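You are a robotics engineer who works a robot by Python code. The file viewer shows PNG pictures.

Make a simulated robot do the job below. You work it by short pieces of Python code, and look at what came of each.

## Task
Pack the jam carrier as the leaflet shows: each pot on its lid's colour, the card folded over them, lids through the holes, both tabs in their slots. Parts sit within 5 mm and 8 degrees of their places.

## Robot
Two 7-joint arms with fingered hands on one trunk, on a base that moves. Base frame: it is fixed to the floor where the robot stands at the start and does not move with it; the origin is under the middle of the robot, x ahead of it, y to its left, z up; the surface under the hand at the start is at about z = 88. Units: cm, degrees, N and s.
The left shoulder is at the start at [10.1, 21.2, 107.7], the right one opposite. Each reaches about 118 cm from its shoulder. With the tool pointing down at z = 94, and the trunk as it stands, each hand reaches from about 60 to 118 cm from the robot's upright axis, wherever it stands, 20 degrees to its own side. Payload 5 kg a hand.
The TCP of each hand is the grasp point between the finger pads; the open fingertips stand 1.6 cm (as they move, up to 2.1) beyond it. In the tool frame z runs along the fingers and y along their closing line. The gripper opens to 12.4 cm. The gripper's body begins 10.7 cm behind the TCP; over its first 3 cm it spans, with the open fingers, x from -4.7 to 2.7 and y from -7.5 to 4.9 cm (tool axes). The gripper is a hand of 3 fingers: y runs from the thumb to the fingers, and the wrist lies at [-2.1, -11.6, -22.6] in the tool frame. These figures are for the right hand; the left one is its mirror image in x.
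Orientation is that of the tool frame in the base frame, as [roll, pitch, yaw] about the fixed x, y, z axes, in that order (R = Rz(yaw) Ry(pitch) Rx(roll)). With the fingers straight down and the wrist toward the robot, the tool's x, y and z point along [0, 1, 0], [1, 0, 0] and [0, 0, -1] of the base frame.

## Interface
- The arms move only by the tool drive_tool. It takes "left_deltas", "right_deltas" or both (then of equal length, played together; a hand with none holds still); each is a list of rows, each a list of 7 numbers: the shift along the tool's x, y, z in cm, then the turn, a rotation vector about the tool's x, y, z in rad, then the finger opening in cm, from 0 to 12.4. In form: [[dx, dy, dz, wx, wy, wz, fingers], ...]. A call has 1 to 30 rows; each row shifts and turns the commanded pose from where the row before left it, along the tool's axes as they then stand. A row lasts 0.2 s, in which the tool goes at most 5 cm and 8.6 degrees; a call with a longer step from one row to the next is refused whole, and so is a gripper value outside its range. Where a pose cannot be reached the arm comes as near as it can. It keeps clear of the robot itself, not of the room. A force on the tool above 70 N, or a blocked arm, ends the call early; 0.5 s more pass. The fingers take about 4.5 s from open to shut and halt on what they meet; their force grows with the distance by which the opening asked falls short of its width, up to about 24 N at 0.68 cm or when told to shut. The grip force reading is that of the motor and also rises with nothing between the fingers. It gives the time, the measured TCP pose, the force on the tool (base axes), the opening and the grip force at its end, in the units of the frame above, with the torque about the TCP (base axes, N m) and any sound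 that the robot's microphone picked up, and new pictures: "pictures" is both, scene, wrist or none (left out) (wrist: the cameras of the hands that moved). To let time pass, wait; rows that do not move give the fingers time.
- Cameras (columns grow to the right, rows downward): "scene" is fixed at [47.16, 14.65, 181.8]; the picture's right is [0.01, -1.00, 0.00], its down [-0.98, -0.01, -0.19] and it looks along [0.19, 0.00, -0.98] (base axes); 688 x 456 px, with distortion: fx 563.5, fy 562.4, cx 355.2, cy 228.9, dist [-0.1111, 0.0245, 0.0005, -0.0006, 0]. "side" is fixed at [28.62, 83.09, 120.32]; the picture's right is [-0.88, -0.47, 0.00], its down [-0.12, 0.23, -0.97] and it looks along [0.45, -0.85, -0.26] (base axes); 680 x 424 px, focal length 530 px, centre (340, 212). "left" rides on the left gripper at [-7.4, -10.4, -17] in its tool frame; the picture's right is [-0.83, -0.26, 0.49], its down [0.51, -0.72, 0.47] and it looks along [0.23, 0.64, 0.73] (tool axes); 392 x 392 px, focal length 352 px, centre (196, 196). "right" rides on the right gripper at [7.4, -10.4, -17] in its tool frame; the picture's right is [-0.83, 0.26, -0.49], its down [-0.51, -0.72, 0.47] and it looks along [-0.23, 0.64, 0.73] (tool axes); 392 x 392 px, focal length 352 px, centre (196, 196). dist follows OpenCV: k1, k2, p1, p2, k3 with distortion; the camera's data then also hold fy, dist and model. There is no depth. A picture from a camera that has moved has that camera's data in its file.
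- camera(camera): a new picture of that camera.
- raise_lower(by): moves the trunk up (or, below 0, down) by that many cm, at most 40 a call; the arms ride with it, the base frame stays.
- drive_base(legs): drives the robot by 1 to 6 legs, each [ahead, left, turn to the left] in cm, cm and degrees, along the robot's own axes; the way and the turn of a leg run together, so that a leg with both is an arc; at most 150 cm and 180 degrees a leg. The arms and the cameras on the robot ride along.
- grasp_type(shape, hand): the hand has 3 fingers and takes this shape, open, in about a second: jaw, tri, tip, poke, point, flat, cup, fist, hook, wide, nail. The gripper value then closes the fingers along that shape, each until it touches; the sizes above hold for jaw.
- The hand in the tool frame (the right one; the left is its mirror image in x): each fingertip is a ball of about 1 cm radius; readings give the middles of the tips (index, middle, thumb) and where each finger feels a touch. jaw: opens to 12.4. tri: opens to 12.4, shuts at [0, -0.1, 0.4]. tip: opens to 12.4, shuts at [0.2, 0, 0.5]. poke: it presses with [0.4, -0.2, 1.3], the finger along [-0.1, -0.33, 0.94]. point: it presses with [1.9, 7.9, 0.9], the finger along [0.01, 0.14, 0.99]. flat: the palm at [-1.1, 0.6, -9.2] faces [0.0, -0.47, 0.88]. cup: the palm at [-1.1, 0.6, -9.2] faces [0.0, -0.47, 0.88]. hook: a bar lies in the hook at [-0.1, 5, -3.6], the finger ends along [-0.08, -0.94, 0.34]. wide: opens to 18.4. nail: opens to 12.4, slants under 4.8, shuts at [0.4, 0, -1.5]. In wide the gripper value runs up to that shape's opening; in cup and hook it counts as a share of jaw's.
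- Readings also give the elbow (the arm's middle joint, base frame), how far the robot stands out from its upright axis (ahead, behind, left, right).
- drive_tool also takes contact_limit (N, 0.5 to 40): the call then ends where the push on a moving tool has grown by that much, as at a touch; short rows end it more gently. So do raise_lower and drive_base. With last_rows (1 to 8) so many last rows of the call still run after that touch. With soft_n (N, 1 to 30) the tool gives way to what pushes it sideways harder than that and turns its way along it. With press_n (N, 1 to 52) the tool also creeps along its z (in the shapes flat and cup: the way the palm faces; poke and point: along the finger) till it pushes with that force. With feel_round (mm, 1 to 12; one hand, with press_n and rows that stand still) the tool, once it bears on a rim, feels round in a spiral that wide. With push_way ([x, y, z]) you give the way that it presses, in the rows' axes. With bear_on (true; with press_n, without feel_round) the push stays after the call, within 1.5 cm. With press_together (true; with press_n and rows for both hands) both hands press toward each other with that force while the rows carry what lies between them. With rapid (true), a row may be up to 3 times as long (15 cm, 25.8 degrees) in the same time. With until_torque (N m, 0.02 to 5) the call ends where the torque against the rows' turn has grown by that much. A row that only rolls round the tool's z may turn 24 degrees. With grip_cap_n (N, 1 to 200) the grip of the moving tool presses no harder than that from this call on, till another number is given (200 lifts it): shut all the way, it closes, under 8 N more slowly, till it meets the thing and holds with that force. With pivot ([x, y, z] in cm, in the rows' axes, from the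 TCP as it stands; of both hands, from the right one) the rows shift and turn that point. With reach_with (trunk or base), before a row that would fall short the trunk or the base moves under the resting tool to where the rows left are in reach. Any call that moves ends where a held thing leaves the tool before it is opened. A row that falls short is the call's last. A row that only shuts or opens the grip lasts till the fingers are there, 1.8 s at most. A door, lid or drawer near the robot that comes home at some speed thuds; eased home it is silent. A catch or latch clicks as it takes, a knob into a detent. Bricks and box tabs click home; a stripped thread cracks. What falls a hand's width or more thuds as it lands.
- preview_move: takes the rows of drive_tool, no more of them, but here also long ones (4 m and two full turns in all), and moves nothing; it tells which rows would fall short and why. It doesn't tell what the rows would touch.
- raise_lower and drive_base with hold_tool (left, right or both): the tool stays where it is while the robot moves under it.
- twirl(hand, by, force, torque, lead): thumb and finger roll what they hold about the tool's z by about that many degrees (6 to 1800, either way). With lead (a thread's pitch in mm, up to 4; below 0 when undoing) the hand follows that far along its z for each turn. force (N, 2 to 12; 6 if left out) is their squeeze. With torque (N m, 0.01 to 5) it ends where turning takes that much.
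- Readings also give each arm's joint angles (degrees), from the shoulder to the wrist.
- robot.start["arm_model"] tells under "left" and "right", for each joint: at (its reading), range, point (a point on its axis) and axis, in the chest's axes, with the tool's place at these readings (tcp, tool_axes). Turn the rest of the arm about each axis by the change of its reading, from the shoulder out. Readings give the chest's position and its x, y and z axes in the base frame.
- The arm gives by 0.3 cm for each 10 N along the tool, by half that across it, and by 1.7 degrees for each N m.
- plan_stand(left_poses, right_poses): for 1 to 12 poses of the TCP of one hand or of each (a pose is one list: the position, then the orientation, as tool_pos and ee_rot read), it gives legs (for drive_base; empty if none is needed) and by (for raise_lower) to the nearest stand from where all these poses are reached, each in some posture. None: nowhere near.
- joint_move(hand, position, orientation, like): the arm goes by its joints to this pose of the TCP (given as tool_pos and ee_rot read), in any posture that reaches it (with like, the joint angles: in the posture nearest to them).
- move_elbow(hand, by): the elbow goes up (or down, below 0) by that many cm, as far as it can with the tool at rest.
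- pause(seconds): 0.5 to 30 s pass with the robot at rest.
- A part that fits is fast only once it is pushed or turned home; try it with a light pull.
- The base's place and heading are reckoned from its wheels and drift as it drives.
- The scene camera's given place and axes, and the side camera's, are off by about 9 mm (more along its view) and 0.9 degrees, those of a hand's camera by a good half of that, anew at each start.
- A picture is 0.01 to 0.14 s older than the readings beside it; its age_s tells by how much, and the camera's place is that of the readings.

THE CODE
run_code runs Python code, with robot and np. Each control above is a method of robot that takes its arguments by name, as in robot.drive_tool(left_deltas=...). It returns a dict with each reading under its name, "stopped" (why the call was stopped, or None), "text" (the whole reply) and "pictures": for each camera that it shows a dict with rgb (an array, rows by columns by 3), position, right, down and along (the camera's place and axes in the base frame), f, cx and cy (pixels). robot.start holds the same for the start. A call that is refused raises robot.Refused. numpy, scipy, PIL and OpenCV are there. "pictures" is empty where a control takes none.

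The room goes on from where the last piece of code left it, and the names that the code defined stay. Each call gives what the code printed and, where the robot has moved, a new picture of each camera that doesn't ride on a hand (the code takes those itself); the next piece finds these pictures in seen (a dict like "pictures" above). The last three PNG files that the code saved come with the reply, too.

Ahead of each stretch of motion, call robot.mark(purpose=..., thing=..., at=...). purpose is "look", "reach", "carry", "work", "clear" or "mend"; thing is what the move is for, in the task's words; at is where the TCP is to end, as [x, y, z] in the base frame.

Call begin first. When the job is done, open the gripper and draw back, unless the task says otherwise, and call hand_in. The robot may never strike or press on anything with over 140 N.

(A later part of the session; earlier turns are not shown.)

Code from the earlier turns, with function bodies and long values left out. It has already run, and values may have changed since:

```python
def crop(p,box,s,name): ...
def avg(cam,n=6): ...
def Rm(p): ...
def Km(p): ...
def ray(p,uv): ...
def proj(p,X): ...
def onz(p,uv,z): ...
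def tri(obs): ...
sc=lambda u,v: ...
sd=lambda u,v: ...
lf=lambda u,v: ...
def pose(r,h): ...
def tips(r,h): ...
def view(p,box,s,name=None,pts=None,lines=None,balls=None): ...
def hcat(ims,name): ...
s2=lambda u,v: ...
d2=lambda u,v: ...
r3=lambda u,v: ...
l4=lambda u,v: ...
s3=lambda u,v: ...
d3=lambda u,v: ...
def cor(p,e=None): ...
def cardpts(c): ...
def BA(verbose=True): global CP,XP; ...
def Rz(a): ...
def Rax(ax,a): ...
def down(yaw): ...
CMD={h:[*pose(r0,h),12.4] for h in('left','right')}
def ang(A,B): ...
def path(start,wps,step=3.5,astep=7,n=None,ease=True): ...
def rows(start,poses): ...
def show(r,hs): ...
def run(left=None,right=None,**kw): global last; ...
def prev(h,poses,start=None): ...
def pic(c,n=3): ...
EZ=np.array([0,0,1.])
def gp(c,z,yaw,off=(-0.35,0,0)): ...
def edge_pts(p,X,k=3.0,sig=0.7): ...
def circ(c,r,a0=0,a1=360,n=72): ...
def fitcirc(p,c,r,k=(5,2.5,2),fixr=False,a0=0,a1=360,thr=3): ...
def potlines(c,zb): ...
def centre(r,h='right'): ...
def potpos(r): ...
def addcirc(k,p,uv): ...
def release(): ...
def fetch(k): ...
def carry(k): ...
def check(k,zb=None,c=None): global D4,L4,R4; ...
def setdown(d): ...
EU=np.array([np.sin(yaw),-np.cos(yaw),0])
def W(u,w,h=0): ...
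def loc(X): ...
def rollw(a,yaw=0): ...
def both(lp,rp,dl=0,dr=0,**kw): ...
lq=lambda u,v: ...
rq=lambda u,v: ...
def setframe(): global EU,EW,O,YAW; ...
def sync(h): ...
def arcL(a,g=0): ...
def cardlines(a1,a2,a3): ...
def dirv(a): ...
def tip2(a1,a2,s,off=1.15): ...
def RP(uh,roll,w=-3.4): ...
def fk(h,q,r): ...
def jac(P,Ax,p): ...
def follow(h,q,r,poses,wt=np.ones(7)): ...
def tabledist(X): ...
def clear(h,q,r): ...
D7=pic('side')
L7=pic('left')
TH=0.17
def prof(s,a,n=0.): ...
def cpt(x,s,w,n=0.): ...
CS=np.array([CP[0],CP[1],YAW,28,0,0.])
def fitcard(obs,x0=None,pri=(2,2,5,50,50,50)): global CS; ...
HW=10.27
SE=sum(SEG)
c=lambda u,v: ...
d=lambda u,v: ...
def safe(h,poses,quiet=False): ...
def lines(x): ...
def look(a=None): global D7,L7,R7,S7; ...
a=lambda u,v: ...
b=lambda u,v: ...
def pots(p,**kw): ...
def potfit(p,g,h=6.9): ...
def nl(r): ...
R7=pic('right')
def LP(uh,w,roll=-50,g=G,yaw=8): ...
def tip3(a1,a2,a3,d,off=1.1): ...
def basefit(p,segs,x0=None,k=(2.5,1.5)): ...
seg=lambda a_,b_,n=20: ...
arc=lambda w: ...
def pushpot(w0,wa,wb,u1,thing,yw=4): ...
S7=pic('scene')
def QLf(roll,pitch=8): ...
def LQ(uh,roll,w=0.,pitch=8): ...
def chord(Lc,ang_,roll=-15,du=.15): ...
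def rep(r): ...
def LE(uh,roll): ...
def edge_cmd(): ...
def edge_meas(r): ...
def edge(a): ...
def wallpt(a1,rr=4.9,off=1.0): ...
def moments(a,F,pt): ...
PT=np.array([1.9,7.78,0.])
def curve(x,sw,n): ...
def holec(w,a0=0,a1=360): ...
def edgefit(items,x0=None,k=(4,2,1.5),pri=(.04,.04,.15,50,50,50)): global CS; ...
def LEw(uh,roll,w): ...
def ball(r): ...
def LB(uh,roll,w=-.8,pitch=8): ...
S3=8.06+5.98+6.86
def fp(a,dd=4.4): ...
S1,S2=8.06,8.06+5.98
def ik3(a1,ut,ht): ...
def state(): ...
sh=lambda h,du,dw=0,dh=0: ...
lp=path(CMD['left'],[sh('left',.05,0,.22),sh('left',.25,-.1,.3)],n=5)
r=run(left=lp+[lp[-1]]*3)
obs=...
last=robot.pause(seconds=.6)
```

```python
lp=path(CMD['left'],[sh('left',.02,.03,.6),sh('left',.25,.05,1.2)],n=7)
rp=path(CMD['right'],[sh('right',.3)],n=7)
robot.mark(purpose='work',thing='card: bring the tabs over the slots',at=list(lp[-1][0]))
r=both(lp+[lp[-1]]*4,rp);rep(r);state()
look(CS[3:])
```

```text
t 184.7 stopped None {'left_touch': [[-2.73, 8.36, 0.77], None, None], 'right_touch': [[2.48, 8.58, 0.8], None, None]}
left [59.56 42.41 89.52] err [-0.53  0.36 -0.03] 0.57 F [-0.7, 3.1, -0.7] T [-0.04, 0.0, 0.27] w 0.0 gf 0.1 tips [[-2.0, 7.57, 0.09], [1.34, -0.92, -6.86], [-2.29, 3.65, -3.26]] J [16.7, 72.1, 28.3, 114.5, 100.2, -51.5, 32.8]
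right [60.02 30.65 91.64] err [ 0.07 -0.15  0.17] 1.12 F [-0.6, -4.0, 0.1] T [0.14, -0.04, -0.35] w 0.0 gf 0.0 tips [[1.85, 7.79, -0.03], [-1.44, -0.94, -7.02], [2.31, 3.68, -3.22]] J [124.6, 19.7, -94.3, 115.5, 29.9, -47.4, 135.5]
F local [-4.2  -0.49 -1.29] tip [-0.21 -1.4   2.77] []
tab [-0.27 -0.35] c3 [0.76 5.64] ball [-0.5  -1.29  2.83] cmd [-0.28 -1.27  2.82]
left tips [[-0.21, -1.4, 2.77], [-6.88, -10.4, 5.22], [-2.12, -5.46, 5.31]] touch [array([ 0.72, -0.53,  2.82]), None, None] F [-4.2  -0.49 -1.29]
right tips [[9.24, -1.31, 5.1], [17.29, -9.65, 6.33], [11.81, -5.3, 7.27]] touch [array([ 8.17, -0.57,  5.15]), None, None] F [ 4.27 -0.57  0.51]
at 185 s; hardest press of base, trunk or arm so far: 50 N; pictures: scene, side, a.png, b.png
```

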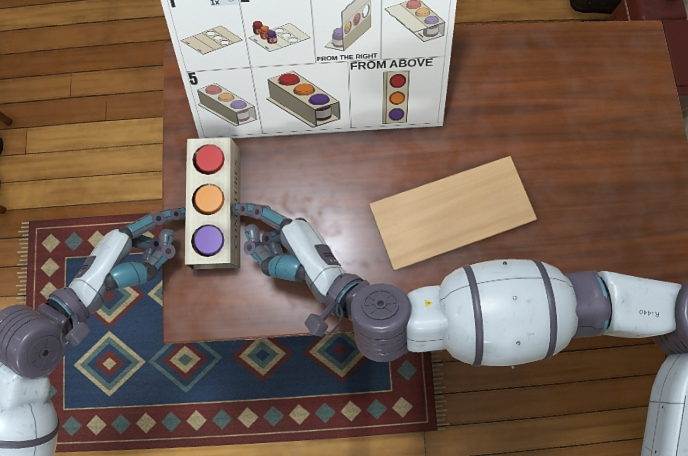

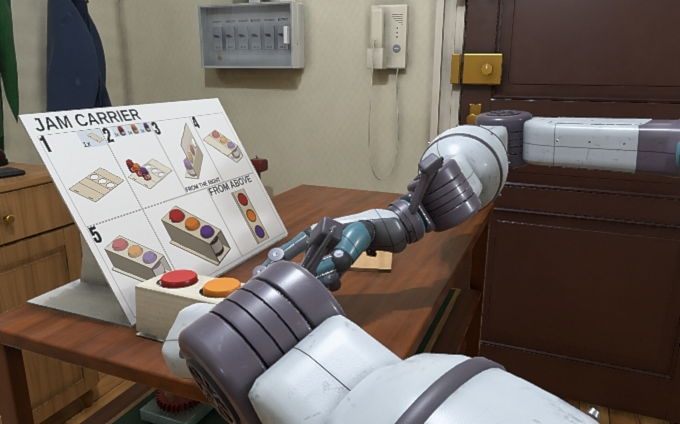

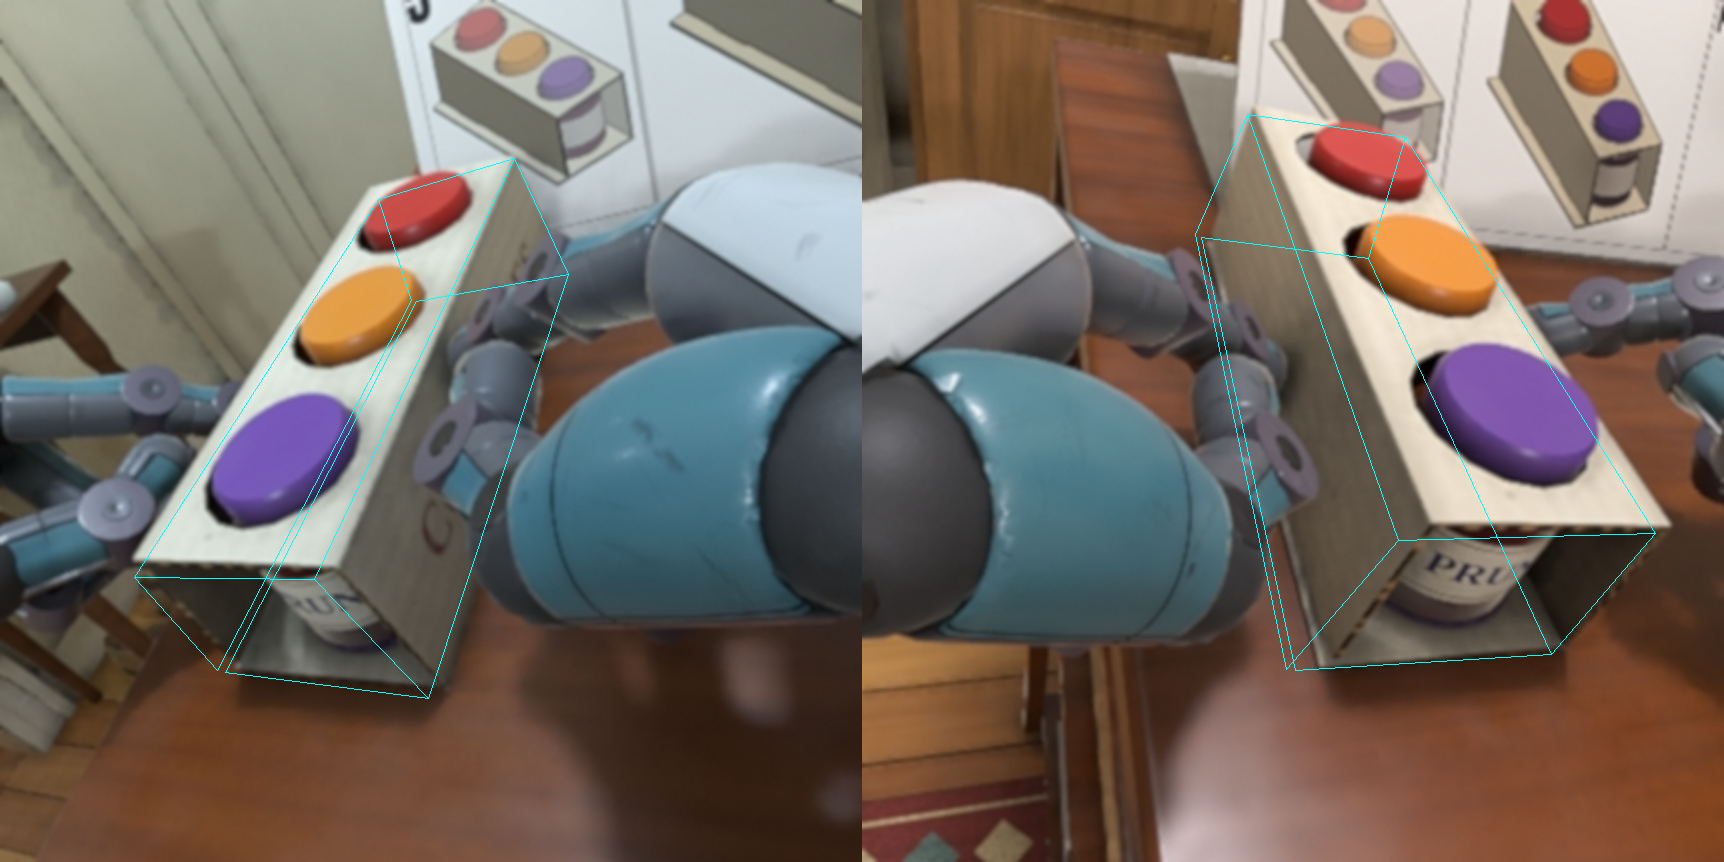

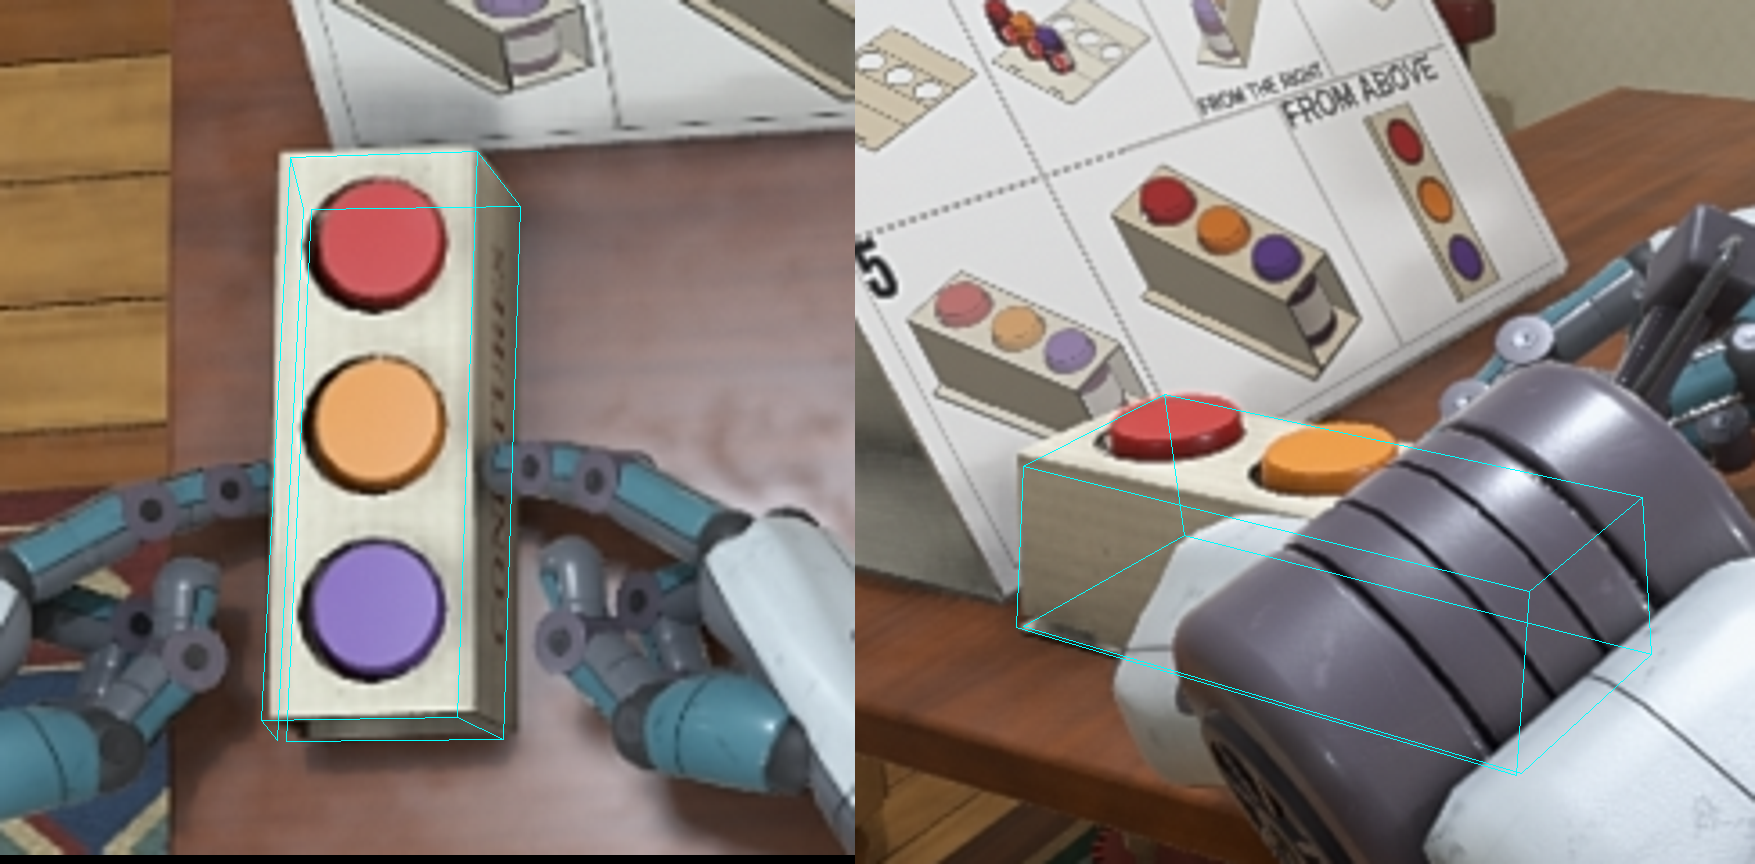

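```python
obs=[(S7,a(278,152),(S3,HW,TH)),(S7,a(473,149),(S2,HW,TH)),(S7,a(270,712),(S3,-HW,TH)),(S7,a(473,711),(S2,-HW,TH)),(S7,a(517,734),(S1,-HW,TH)),
(L7,d(1334,657),(SE,-HW,TH)),(L7,d(1249,107),(S3,HW,TH)),(L7,d(1429,523),(S3,-HW,TH)),(L7,d(1671,525),(S2,-HW,TH)),(L7,d(1566,650),(S1,-HW,TH/2)),(L7,d(1319,665),(0,-HW,0)),
(D7,b(1017,457),(S3,HW,TH)),(R7,c(133,559),(S3,-HW,TH)),(R7,c(334,566),(S2,-HW,TH)),(R7,c(238,667),(0,-HW,0)),(R7,c(445,690),(S1,-HW,TH/2)),(R7,c(512,157),(S2,HW,TH)),(R7,c(370,186),(S3,HW,TH))]
fitcard(obs,x0=np.r_[CS[:3],93,85,86]);state()
def slots(): return [np.array([W(u,sg*w,0) for u,w in((1.05,3.88),(1.05,7.12),(1.42,7.12),(1.42,3.88),(1.05,3.88))]) for sg in(-1,1)]
hcat([view(cor(L7),(170,220,260,320),8,lines=None),view(cor(R7),(70,240,160,320),8,lines=None),view(cor(D7),(125,310,175,355),12)],'a.png')
hcat([view(cor(L7),(170,220,260,320),8,lines=lines(CS)+slots()),view(cor(R7),(70,240,160,320),8,lines=lines(CS)+slots()),view(cor(D7),(125,310,175,355),12,lines=lines(CS)+slots())],'b.png')
```

```text
card [68.68 41.36  3.87 95.52 82.06 90.29] res [ 0.93 -0.31  0.53 -0.79  0.15  0.95  0.07 -0.19  0.78 -0.39  0.01  0.12 -1.04 -4.1  -0.42 -0.44 -1.62 -0.08 -1.03 -2.43 -0.7   0.71  0.23 -1.52 -0.14  2.29
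  1.31  2.38 -0.21  2.53  2.12  0.67  1.07 -0.42  0.18  1.17]
tab [0.49 0.09] c3 [0.63 6.16] ball [-0.82 -1.28  2.83] cmd [-0.61 -1.28  2.82]
left tips [[-0.54, -1.4, 2.77], [-7.48, -10.2, 5.22], [-2.57, -5.41, 5.31]] touch [array([ 0.42, -0.57,  2.82]), None, None] F [-4.21 -0.36 -1.29]
right tips [[8.92, -1.6, 5.1], [16.7, -10.19, 6.33], [11.36, -5.68, 7.27]] touch [array([ 7.86, -0.84,  5.15]), None, None] F [ 4.25 -0.7   0.51]
at 185 s; hardest press of base, trunk or arm so far: 50 N; pictures: none, as the robot has not moved
```

View /tmp/a.png

```text
The path /tmp/a.png does not exist. Please provide a valid path.
```

```python
def close(ln=True):
    ex=lines(CS)+slots()+[circ(W(4.64,-6.62,0),2.7)]
    hcat([view(cor(L7),(170,220,340,320),5),view(cor(R7),(70,240,160,320),5),view(cor(D7),(125,310,175,355),9)],'a.png')
    hcat([view(cor(L7),(170,220,340,320),5,lines=ex),view(cor(S7),(175,130,250,280),5.5,lines=[circ(W(4.64,w,6.9),2.17) for w in(-6.62,0,6.62)]),view(cor(D7),(125,310,175,355),9,lines=ex)],'b.png')
close()
```

```text
at 185 s; hardest press of base, trunk or arm so far: 50 N; pictures: a.png, b.png
```

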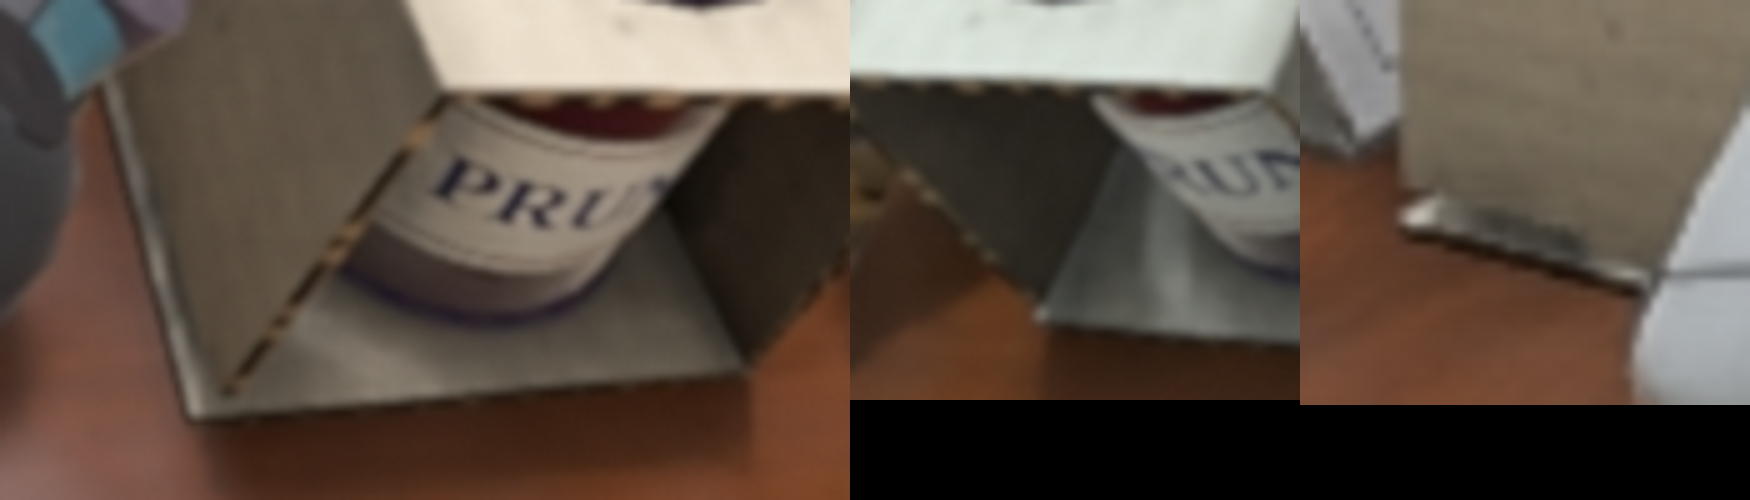

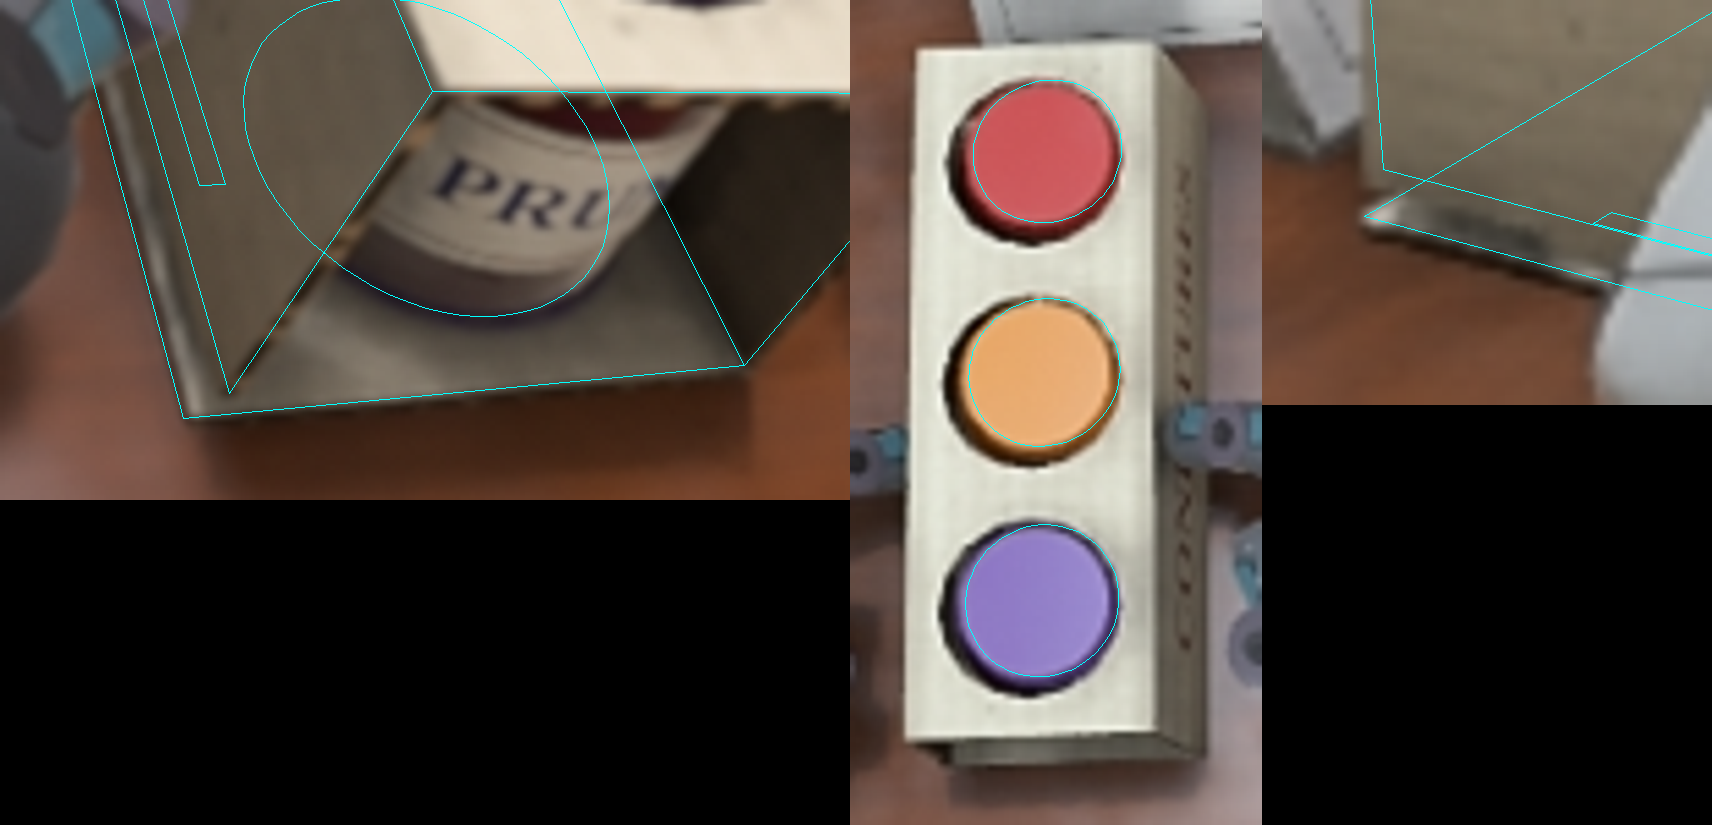

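```python
lp=path(CMD['left'],[sh('left',.72,.05,0)],n=6);lp=[CMD['left']]*2+lp
rp=path(CMD['right'],[sh('right',.08,0,-.8),sh('right',.42,0,-1.3)],n=8)
rp=[[CMD['right'][0]+du*EU+dh*EZ,CMD['right'][1],12.4] for du,dh in zip([.02,.05,.1,.17,.25,.32,.38,.42],[-.25,-.55,-.8,-.98,-1.1,-1.2,-1.27,-1.3])]
safe('right',rp)
robot.mark(purpose='work',thing='card: bring the tabs over the slots',at=list(lp[-1][0]))
r=both(lp+[lp[-1]]*4,rp);rep(r);state()
look((91,87,93))
```

```text
right min table clearance 7.3 end q [123.91  20.14 -95.04 115.27  29.56 -46.03 134.8 ] elbow [ 51.01 -34.57 104.97] wrist [ 50.53   9.59 101.37]
t 187.3 stopped None {'left_touch': [[-2.52, 8.62, 0.68], None, None], 'right_touch': [[2.51, 8.39, 0.77], None, None]}
left [59.84 41.7  89.5 ] err [-0.34  0.36 -0.05] 0.7 F [-1.1, 2.8, 0.9] T [-0.07, -0.04, 0.36] w 0.0 gf 0.1 tips [[-1.91, 7.76, 0.01], [1.34, -0.92, -6.86], [-2.29, 3.65, -3.26]] J [17.0, 72.5, 27.3, 115.1, 99.7, -50.4, 33.7]
right [60.1  30.23 90.18] err [ 0.13 -0.15  0.01] 0.85 F [-0.4, -5.4, 1.1] T [0.1, -0.09, -0.37] w 11.91 gf 0.0 tips [[1.89, 7.65, -0.01], [-1.44, -0.94, -7.02], [2.31, 3.68, -3.22]] J [123.5, 20.2, -95.0, 115.6, 28.1, -46.9, 135.9]
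F local [-4.27 -0.25  0.13] tip [ 0.06 -0.99  2.74] []
tab [0.49 0.09] c3 [0.63 6.16] ball [-0.1  -1.05  2.81] cmd [ 0.11 -1.23  2.82]
left tips [[0.06, -0.99, 2.74], [-6.74, -9.98, 5.22], [-1.83, -5.18, 5.3]] touch [array([ 0.92, -0.09,  2.71]), None, None] F [-4.27 -0.25  0.13]
right tips [[9.26, -1.7, 3.66], [17.13, -10.1, 4.87], [11.76, -5.62, 5.81]] touch [array([ 8.25, -0.99,  3.73]), None, None] F [ 4.46 -0.68  0.98]
at 187 s; hardest press of base, trunk or arm so far: 50 N; pictures: scene, side, a.png, b.png
```

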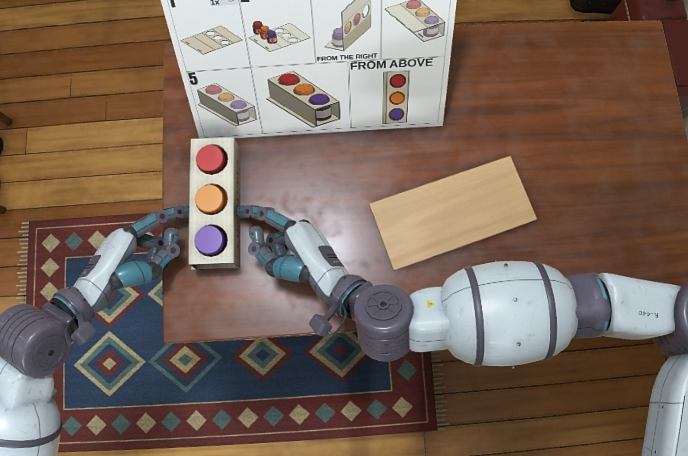

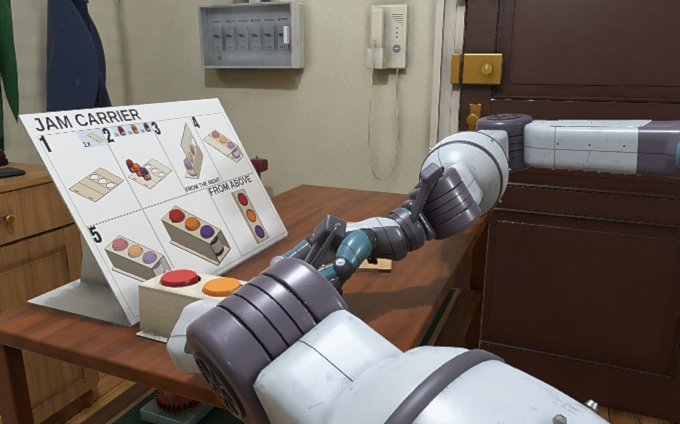

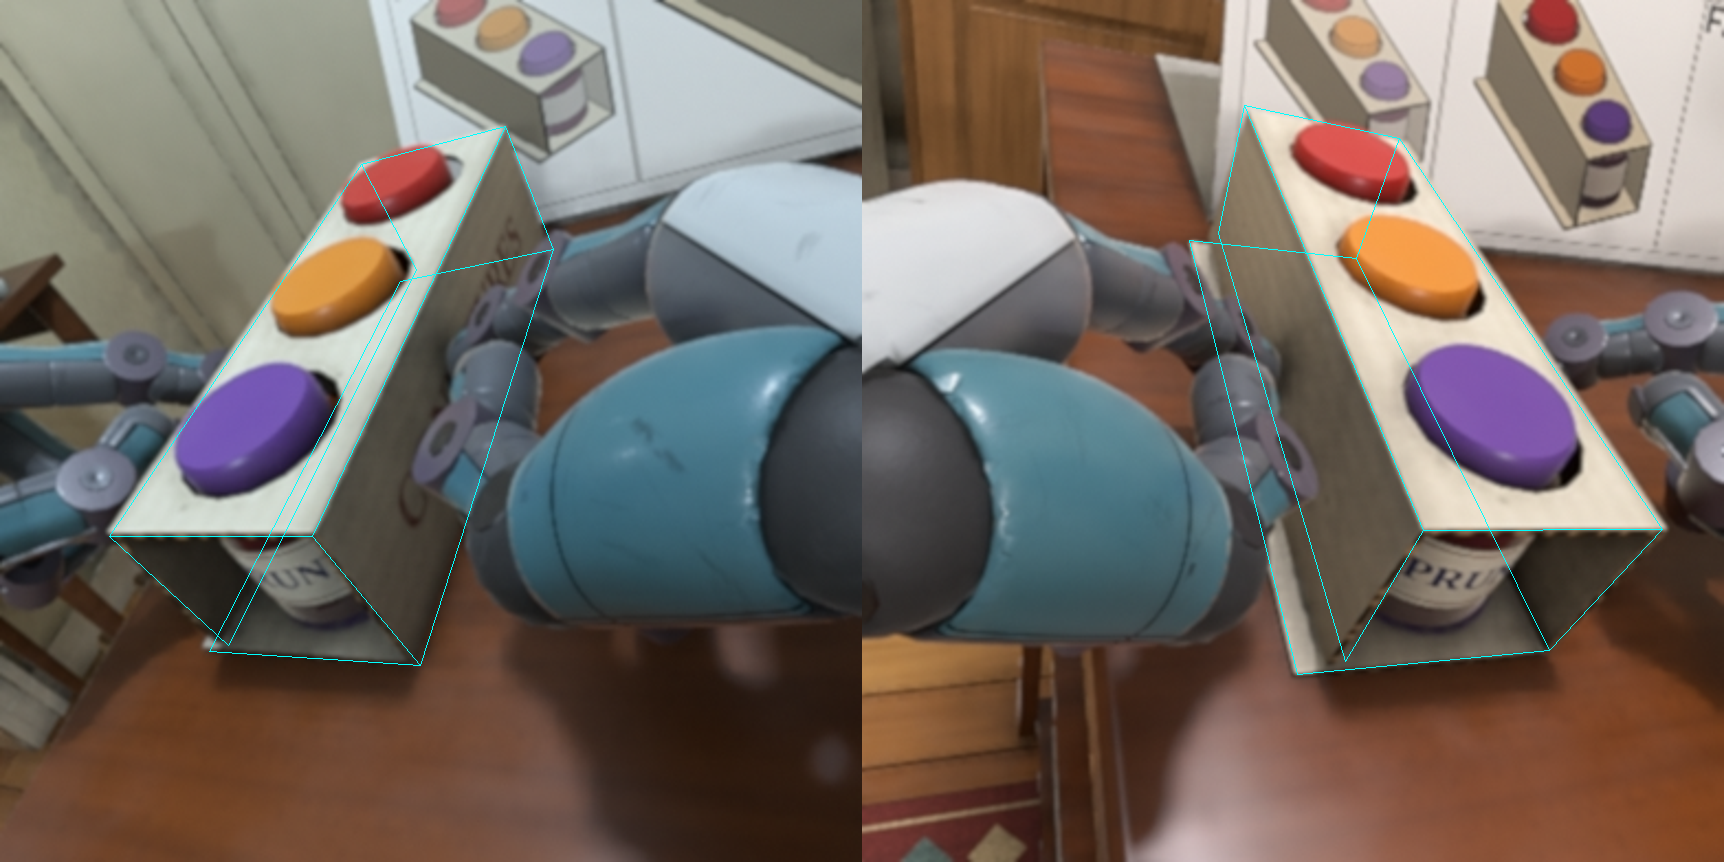

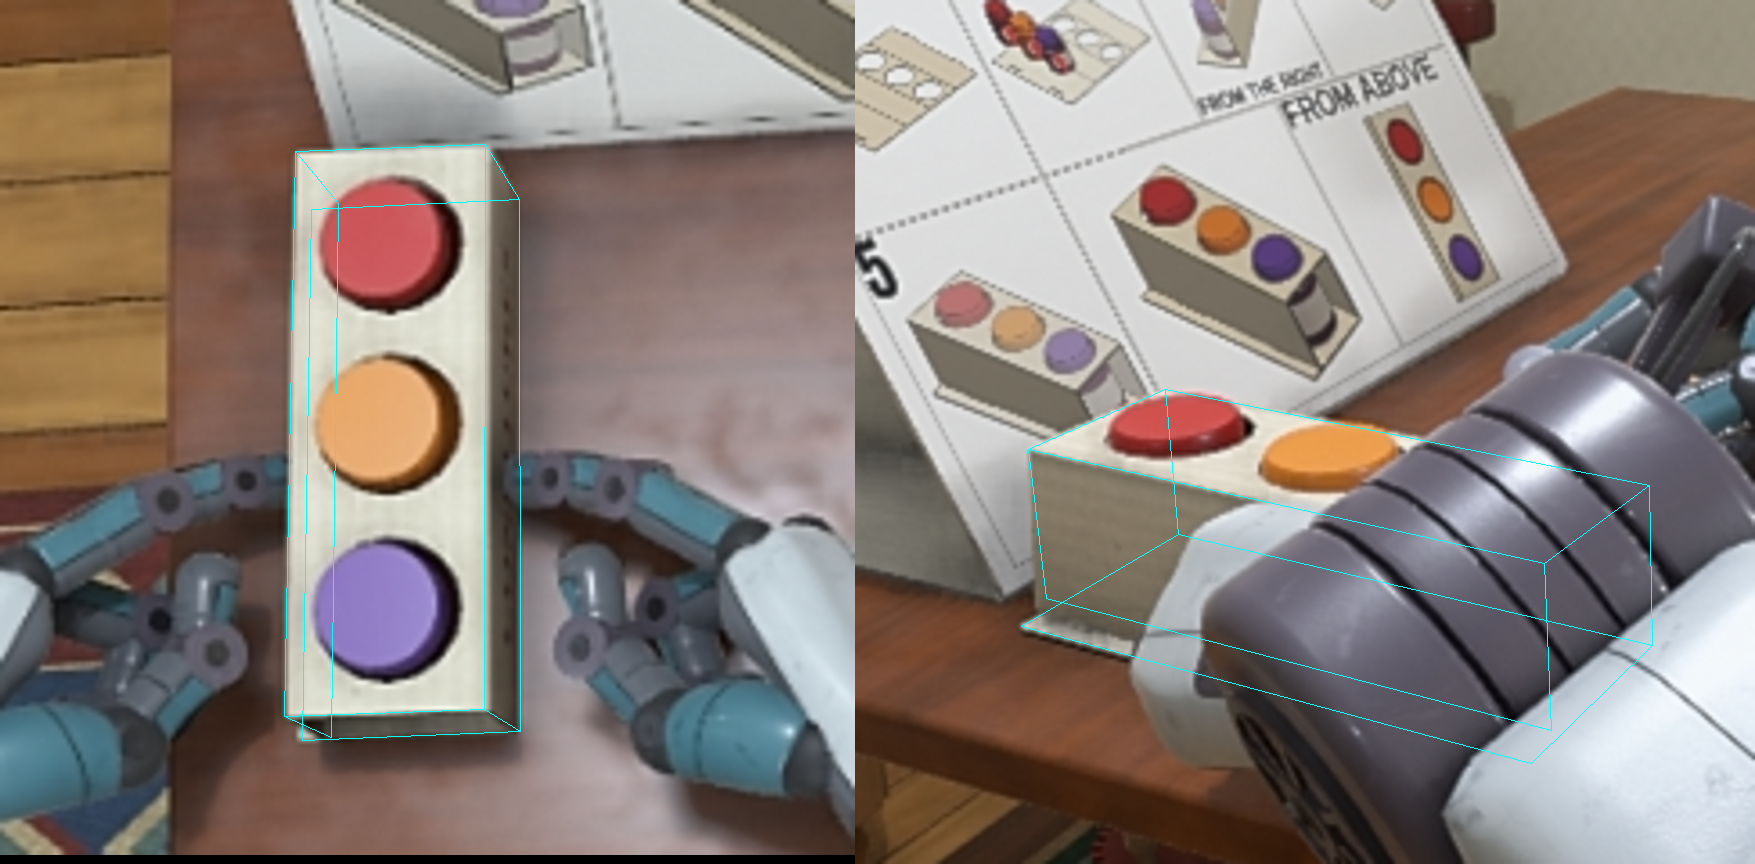

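```python
obs=[(S7,a(295,151),(S3,HW,TH)),(S7,a(490,147),(S2,HW,TH)),(S7,a(285,714),(S3,-HW,TH)),(S7,a(489,711),(S2,-HW,TH)),(S7,a(519,733),(S1,-HW,TH)),(S7,a(299,738),(0,-HW,0)),
(L7,d(1331,660),(SE,-HW,TH)),(L7,d(1246,109),(S3,HW,TH)),(L7,d(1423,530),(S3,-HW,TH)),(L7,d(1665,529),(S2,-HW,TH)),(L7,d(1551,654),(S1,-HW,TH/2)),(L7,d(1298,673),(0,-HW,0)),
(D7,b(1028,451),(S3,HW,TH)),(D7,b(1021,627),(0,HW,0)),(D7,b(1037,606),(SE,HW,TH)),(R7,c(110,531),(S3,-HW,TH)),(R7,c(316,535),(S2,-HW,TH)),(R7,c(204,647),(0,-HW,0)),(R7,c(420,665),(S1,-HW,TH/2)),(R7,c(506,127),(S2,HW,TH)),(R7,c(361,160),(S3,HW,TH))]
fitcard(obs,x0=np.r_[CS[:3],91,87,91]);state();close()
```

```text
card [68.7  41.38  3.86 90.67 87.8  89.43] res [ 0.18 -0.18 -0.32 -0.63 -0.03  0.32 -0.45 -0.45  0.16 -0.28  0.42  0.29 -0.08  1.42 -0.38 -1.95  0.24 -0.47  0.16 -0.02 -1.33 -1.65 -0.29 -0.16 -0.01 -0.68
 -0.08 -0.66  0.18 -0.35 -0.26  1.81 -0.24  0.24  1.84  1.1  -0.07  0.13  0.63 -0.53  0.38  1.61]
tab [1.   0.01] c3 [1.13 6.08] ball [-0.07 -1.08  2.81] cmd [ 0.14 -1.25  2.82]
left tips [[0.08, -1.01, 2.74], [-6.71, -10.0, 5.22], [-1.81, -5.21, 5.3]] touch [array([ 0.95, -0.11,  2.71]), None, None] F [-4.27 -0.25  0.13]
right tips [[9.29, -1.72, 3.66], [17.16, -10.12, 4.87], [11.79, -5.64, 5.81]] touch [array([ 8.28, -1.  ,  3.73]), None, None] F [ 4.46 -0.68  0.98]
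at 187 s; hardest press of base, trunk or arm so far: 50 N; pictures: a.png, b.png
```

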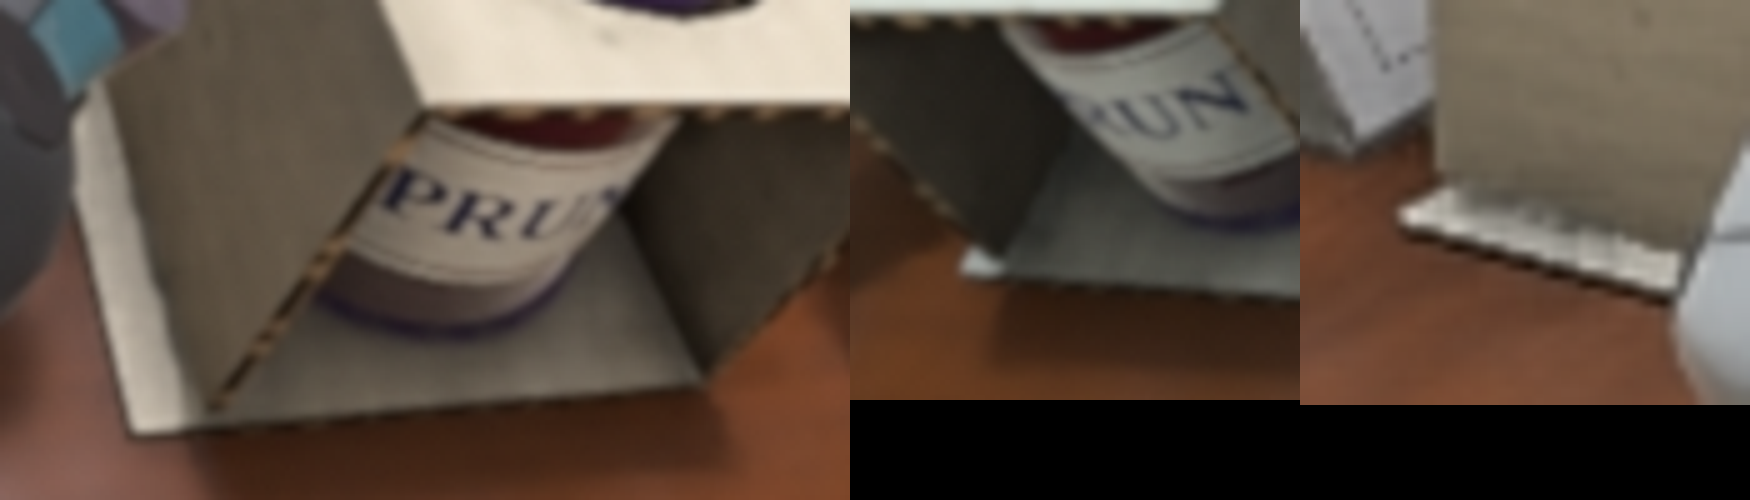

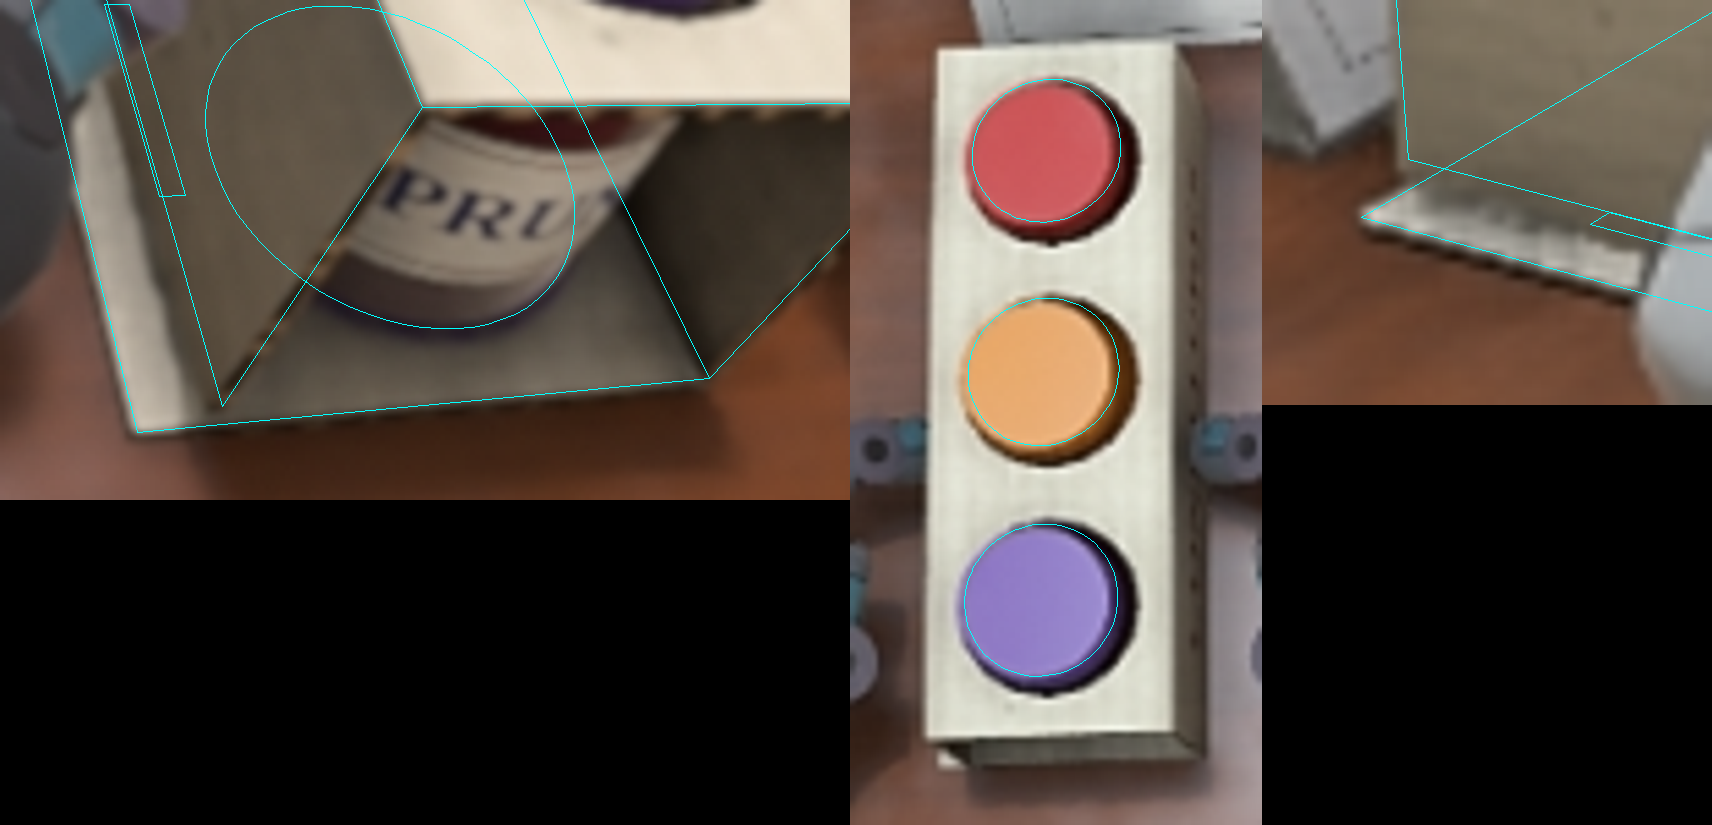

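```python
lp=path(CMD['left'],[sh('left',.18,0,-.03),sh('left',.32,0,-.2)],n=5)
robot.mark(purpose='work',thing='card: tabs into their slots',at=list(lp[-1][0]))
r=run(left=lp+[lp[-1]]*4);rep(r);state()
look((90.5,89,90.5));close()
```

```text
t 189.6 stopped None {'left_touch': [[-2.5, 8.5, 0.71], None, None], 'right_touch': [[2.47, 8.5, 0.75], None, None]}
left [59.71 41.64 89.52] err [-0.5   0.62  0.17] 1.15 F [-1.3, 6.6, 3.2] T [-0.11, -0.21, 0.5] w 11.89 gf 0.1 tips [[-1.91, 7.69, -0.02], [1.34, -0.92, -6.86], [-2.29, 3.65, -3.26]] J [16.8, 72.3, 27.2, 115.5, 99.0, -49.9, 34.1]
F local [-5.44 -0.6   2.24] tip [ 0.06 -1.22  2.86] []
tab [1.   0.01] c3 [1.13 6.08] ball [-0.08 -1.22  2.9 ] cmd [ 0.46 -1.25  2.62]
left tips [[0.06, -1.22, 2.86], [-6.67, -10.21, 5.2], [-1.8, -5.38, 5.35]] touch [array([ 0.95, -0.36,  2.78]), None, None] F [-5.44 -0.6   2.24]
right tips [[9.35, -1.72, 3.68], [17.17, -10.18, 4.88], [11.82, -5.66, 5.83]] touch [array([ 8.38, -0.89,  3.73]), None, None] F [ 5.32 -1.42  0.46]
at 190 s; hardest press of base, trunk or arm so far: 50 N; pictures: scene, side, a.png, b.png
```

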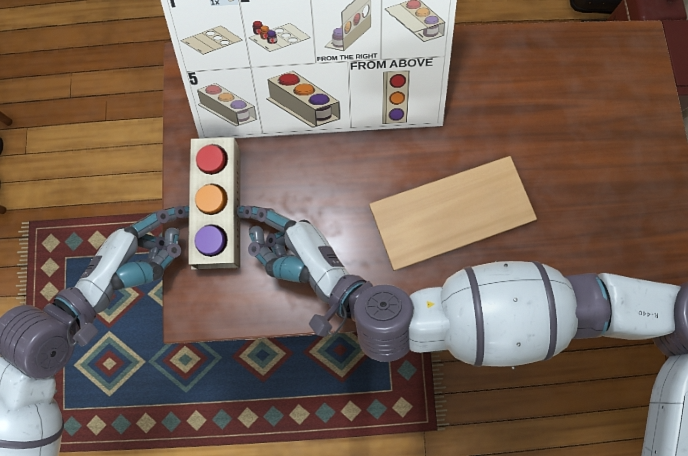

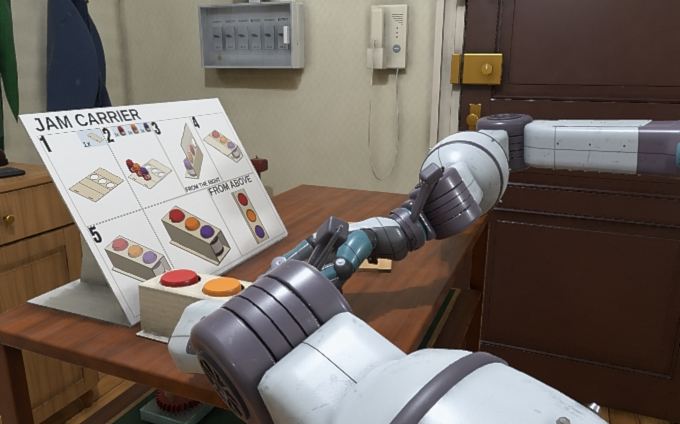

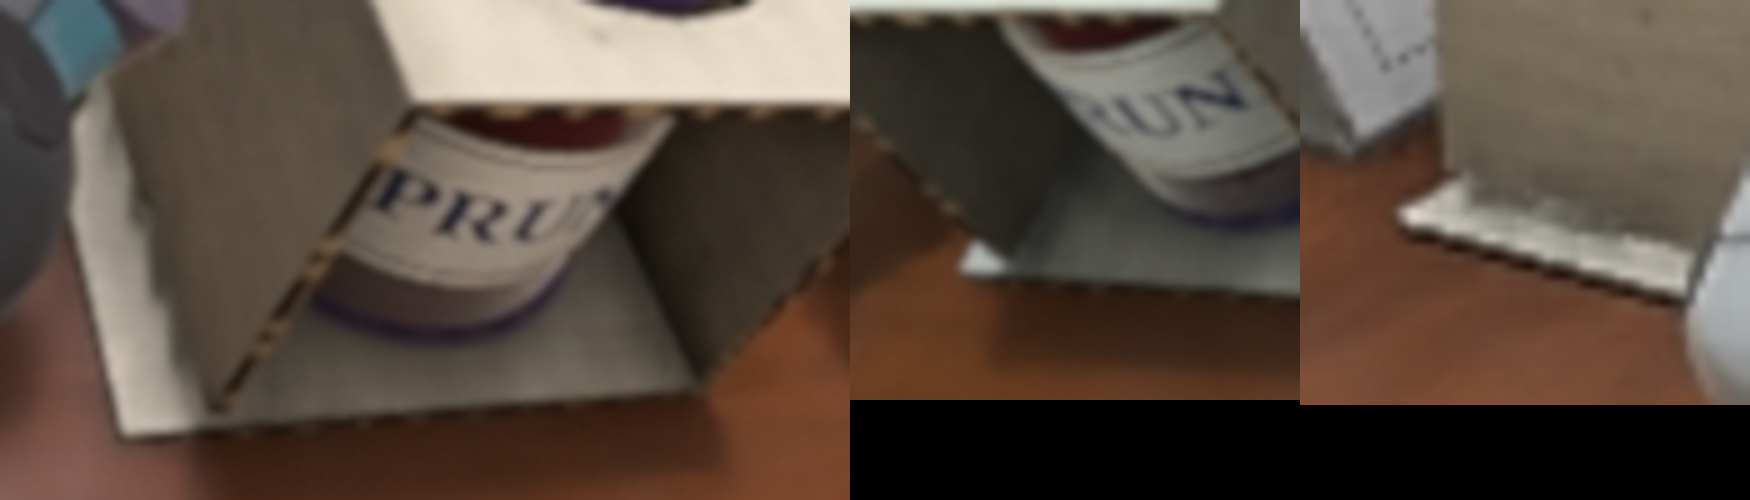

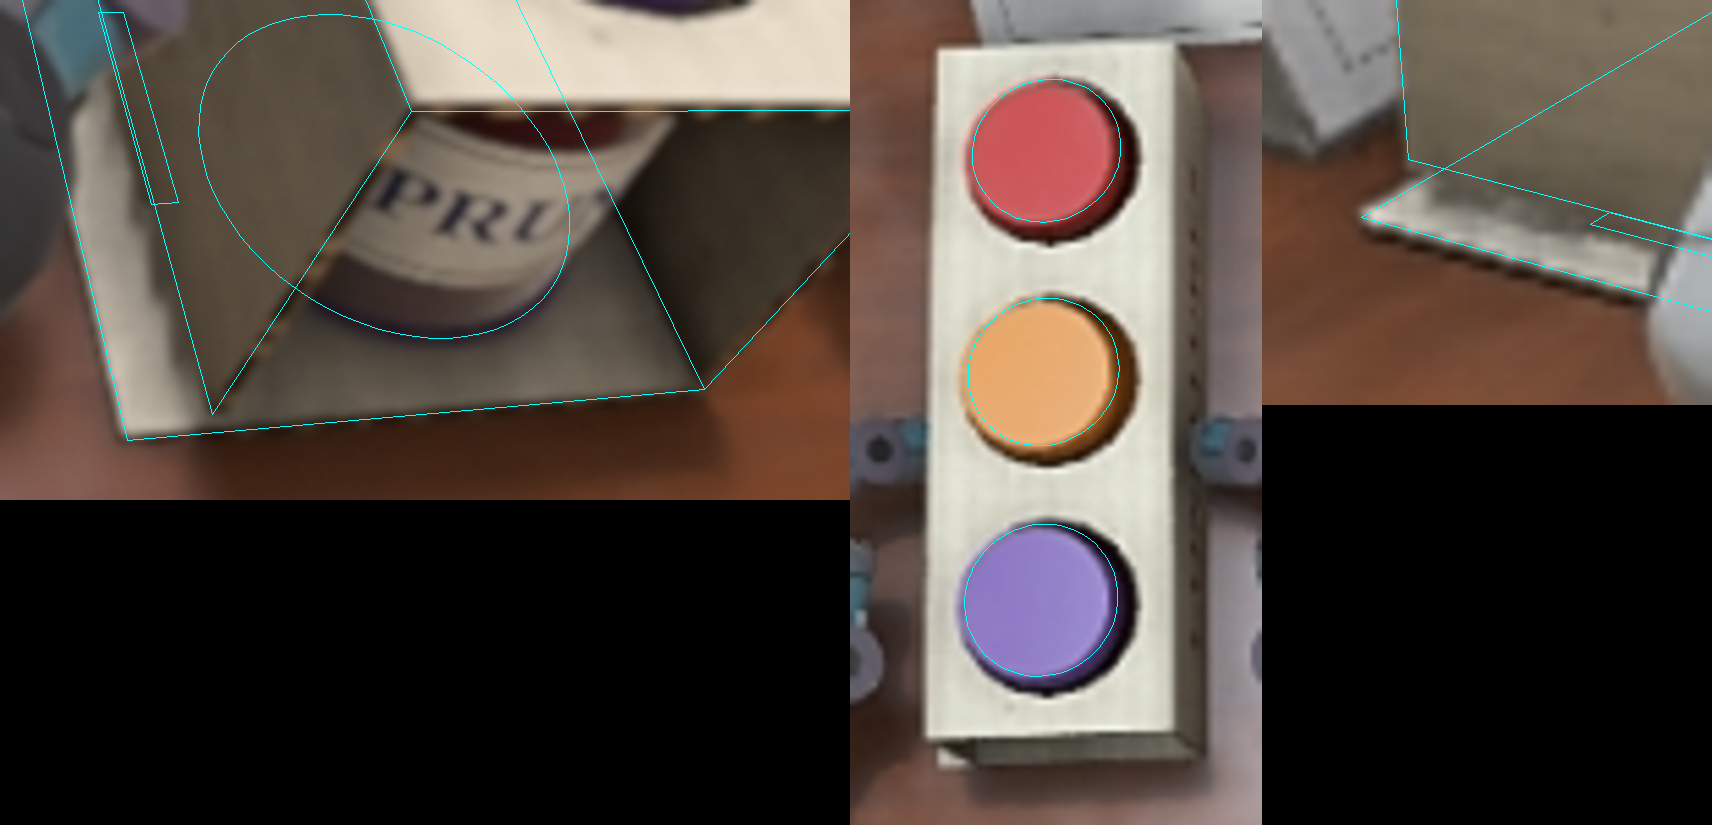

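```python
def avg(cam,n=5):
    ps=[pic(cam) for _ in range(n)];p=dict(ps[-1]);p['rgb']=np.mean([q['rgb'] for q in ps],0).astype(np.uint8);return p
def gam(p,g=.6):
    q=dict(p);q['rgb']=(255*(p['rgb']/255.)**g).astype(np.uint8);return q
L8=avg('left');D8=avg('side');R8=avg('right')
hcat([view(cor(gam(L8,.8)),(178,212,228,315),9),view(cor(gam(R8,.6)),(80,262,130,305),11),view(cor(D8),(130,318,172,350),16)],'a.png')
hcat([view(cor(gam(L8,.8)),(140,95,185,150),14),view(cor(gam(L8,.8)),(140,95,185,150),14,lines=lines(CS)+slots())],'b.png')
```

```text
Traceback (most recent call last):
  File "code7", line 49, in pic
    p=avg(c,n);p['cam']=c;return p
  File "code83", line 2, in avg
    ps=[pic(cam) for _ in range(n)];p=dict(ps[-1]);p['rgb']=np.mean([q['rgb'] for q in ps],0).astype(np.uint8);return p
        ~~~^^^^^
  File "code7", line 49, in pic
    p=avg(c,n);p['cam']=c;return p
  File "code83", line 2, in avg
    ps=[pic(cam) for _ in range(n)];p=dict(ps[-1]);p['rgb']=np.mean([q['rgb'] for q in ps],0).astype(np.uint8);return p
        ~~~^^^^^
RecursionError: maximum recursion depth exceeded
at 190 s; hardest press of base, trunk or arm so far: 50 N; pictures: none, as the robot has not moved
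```

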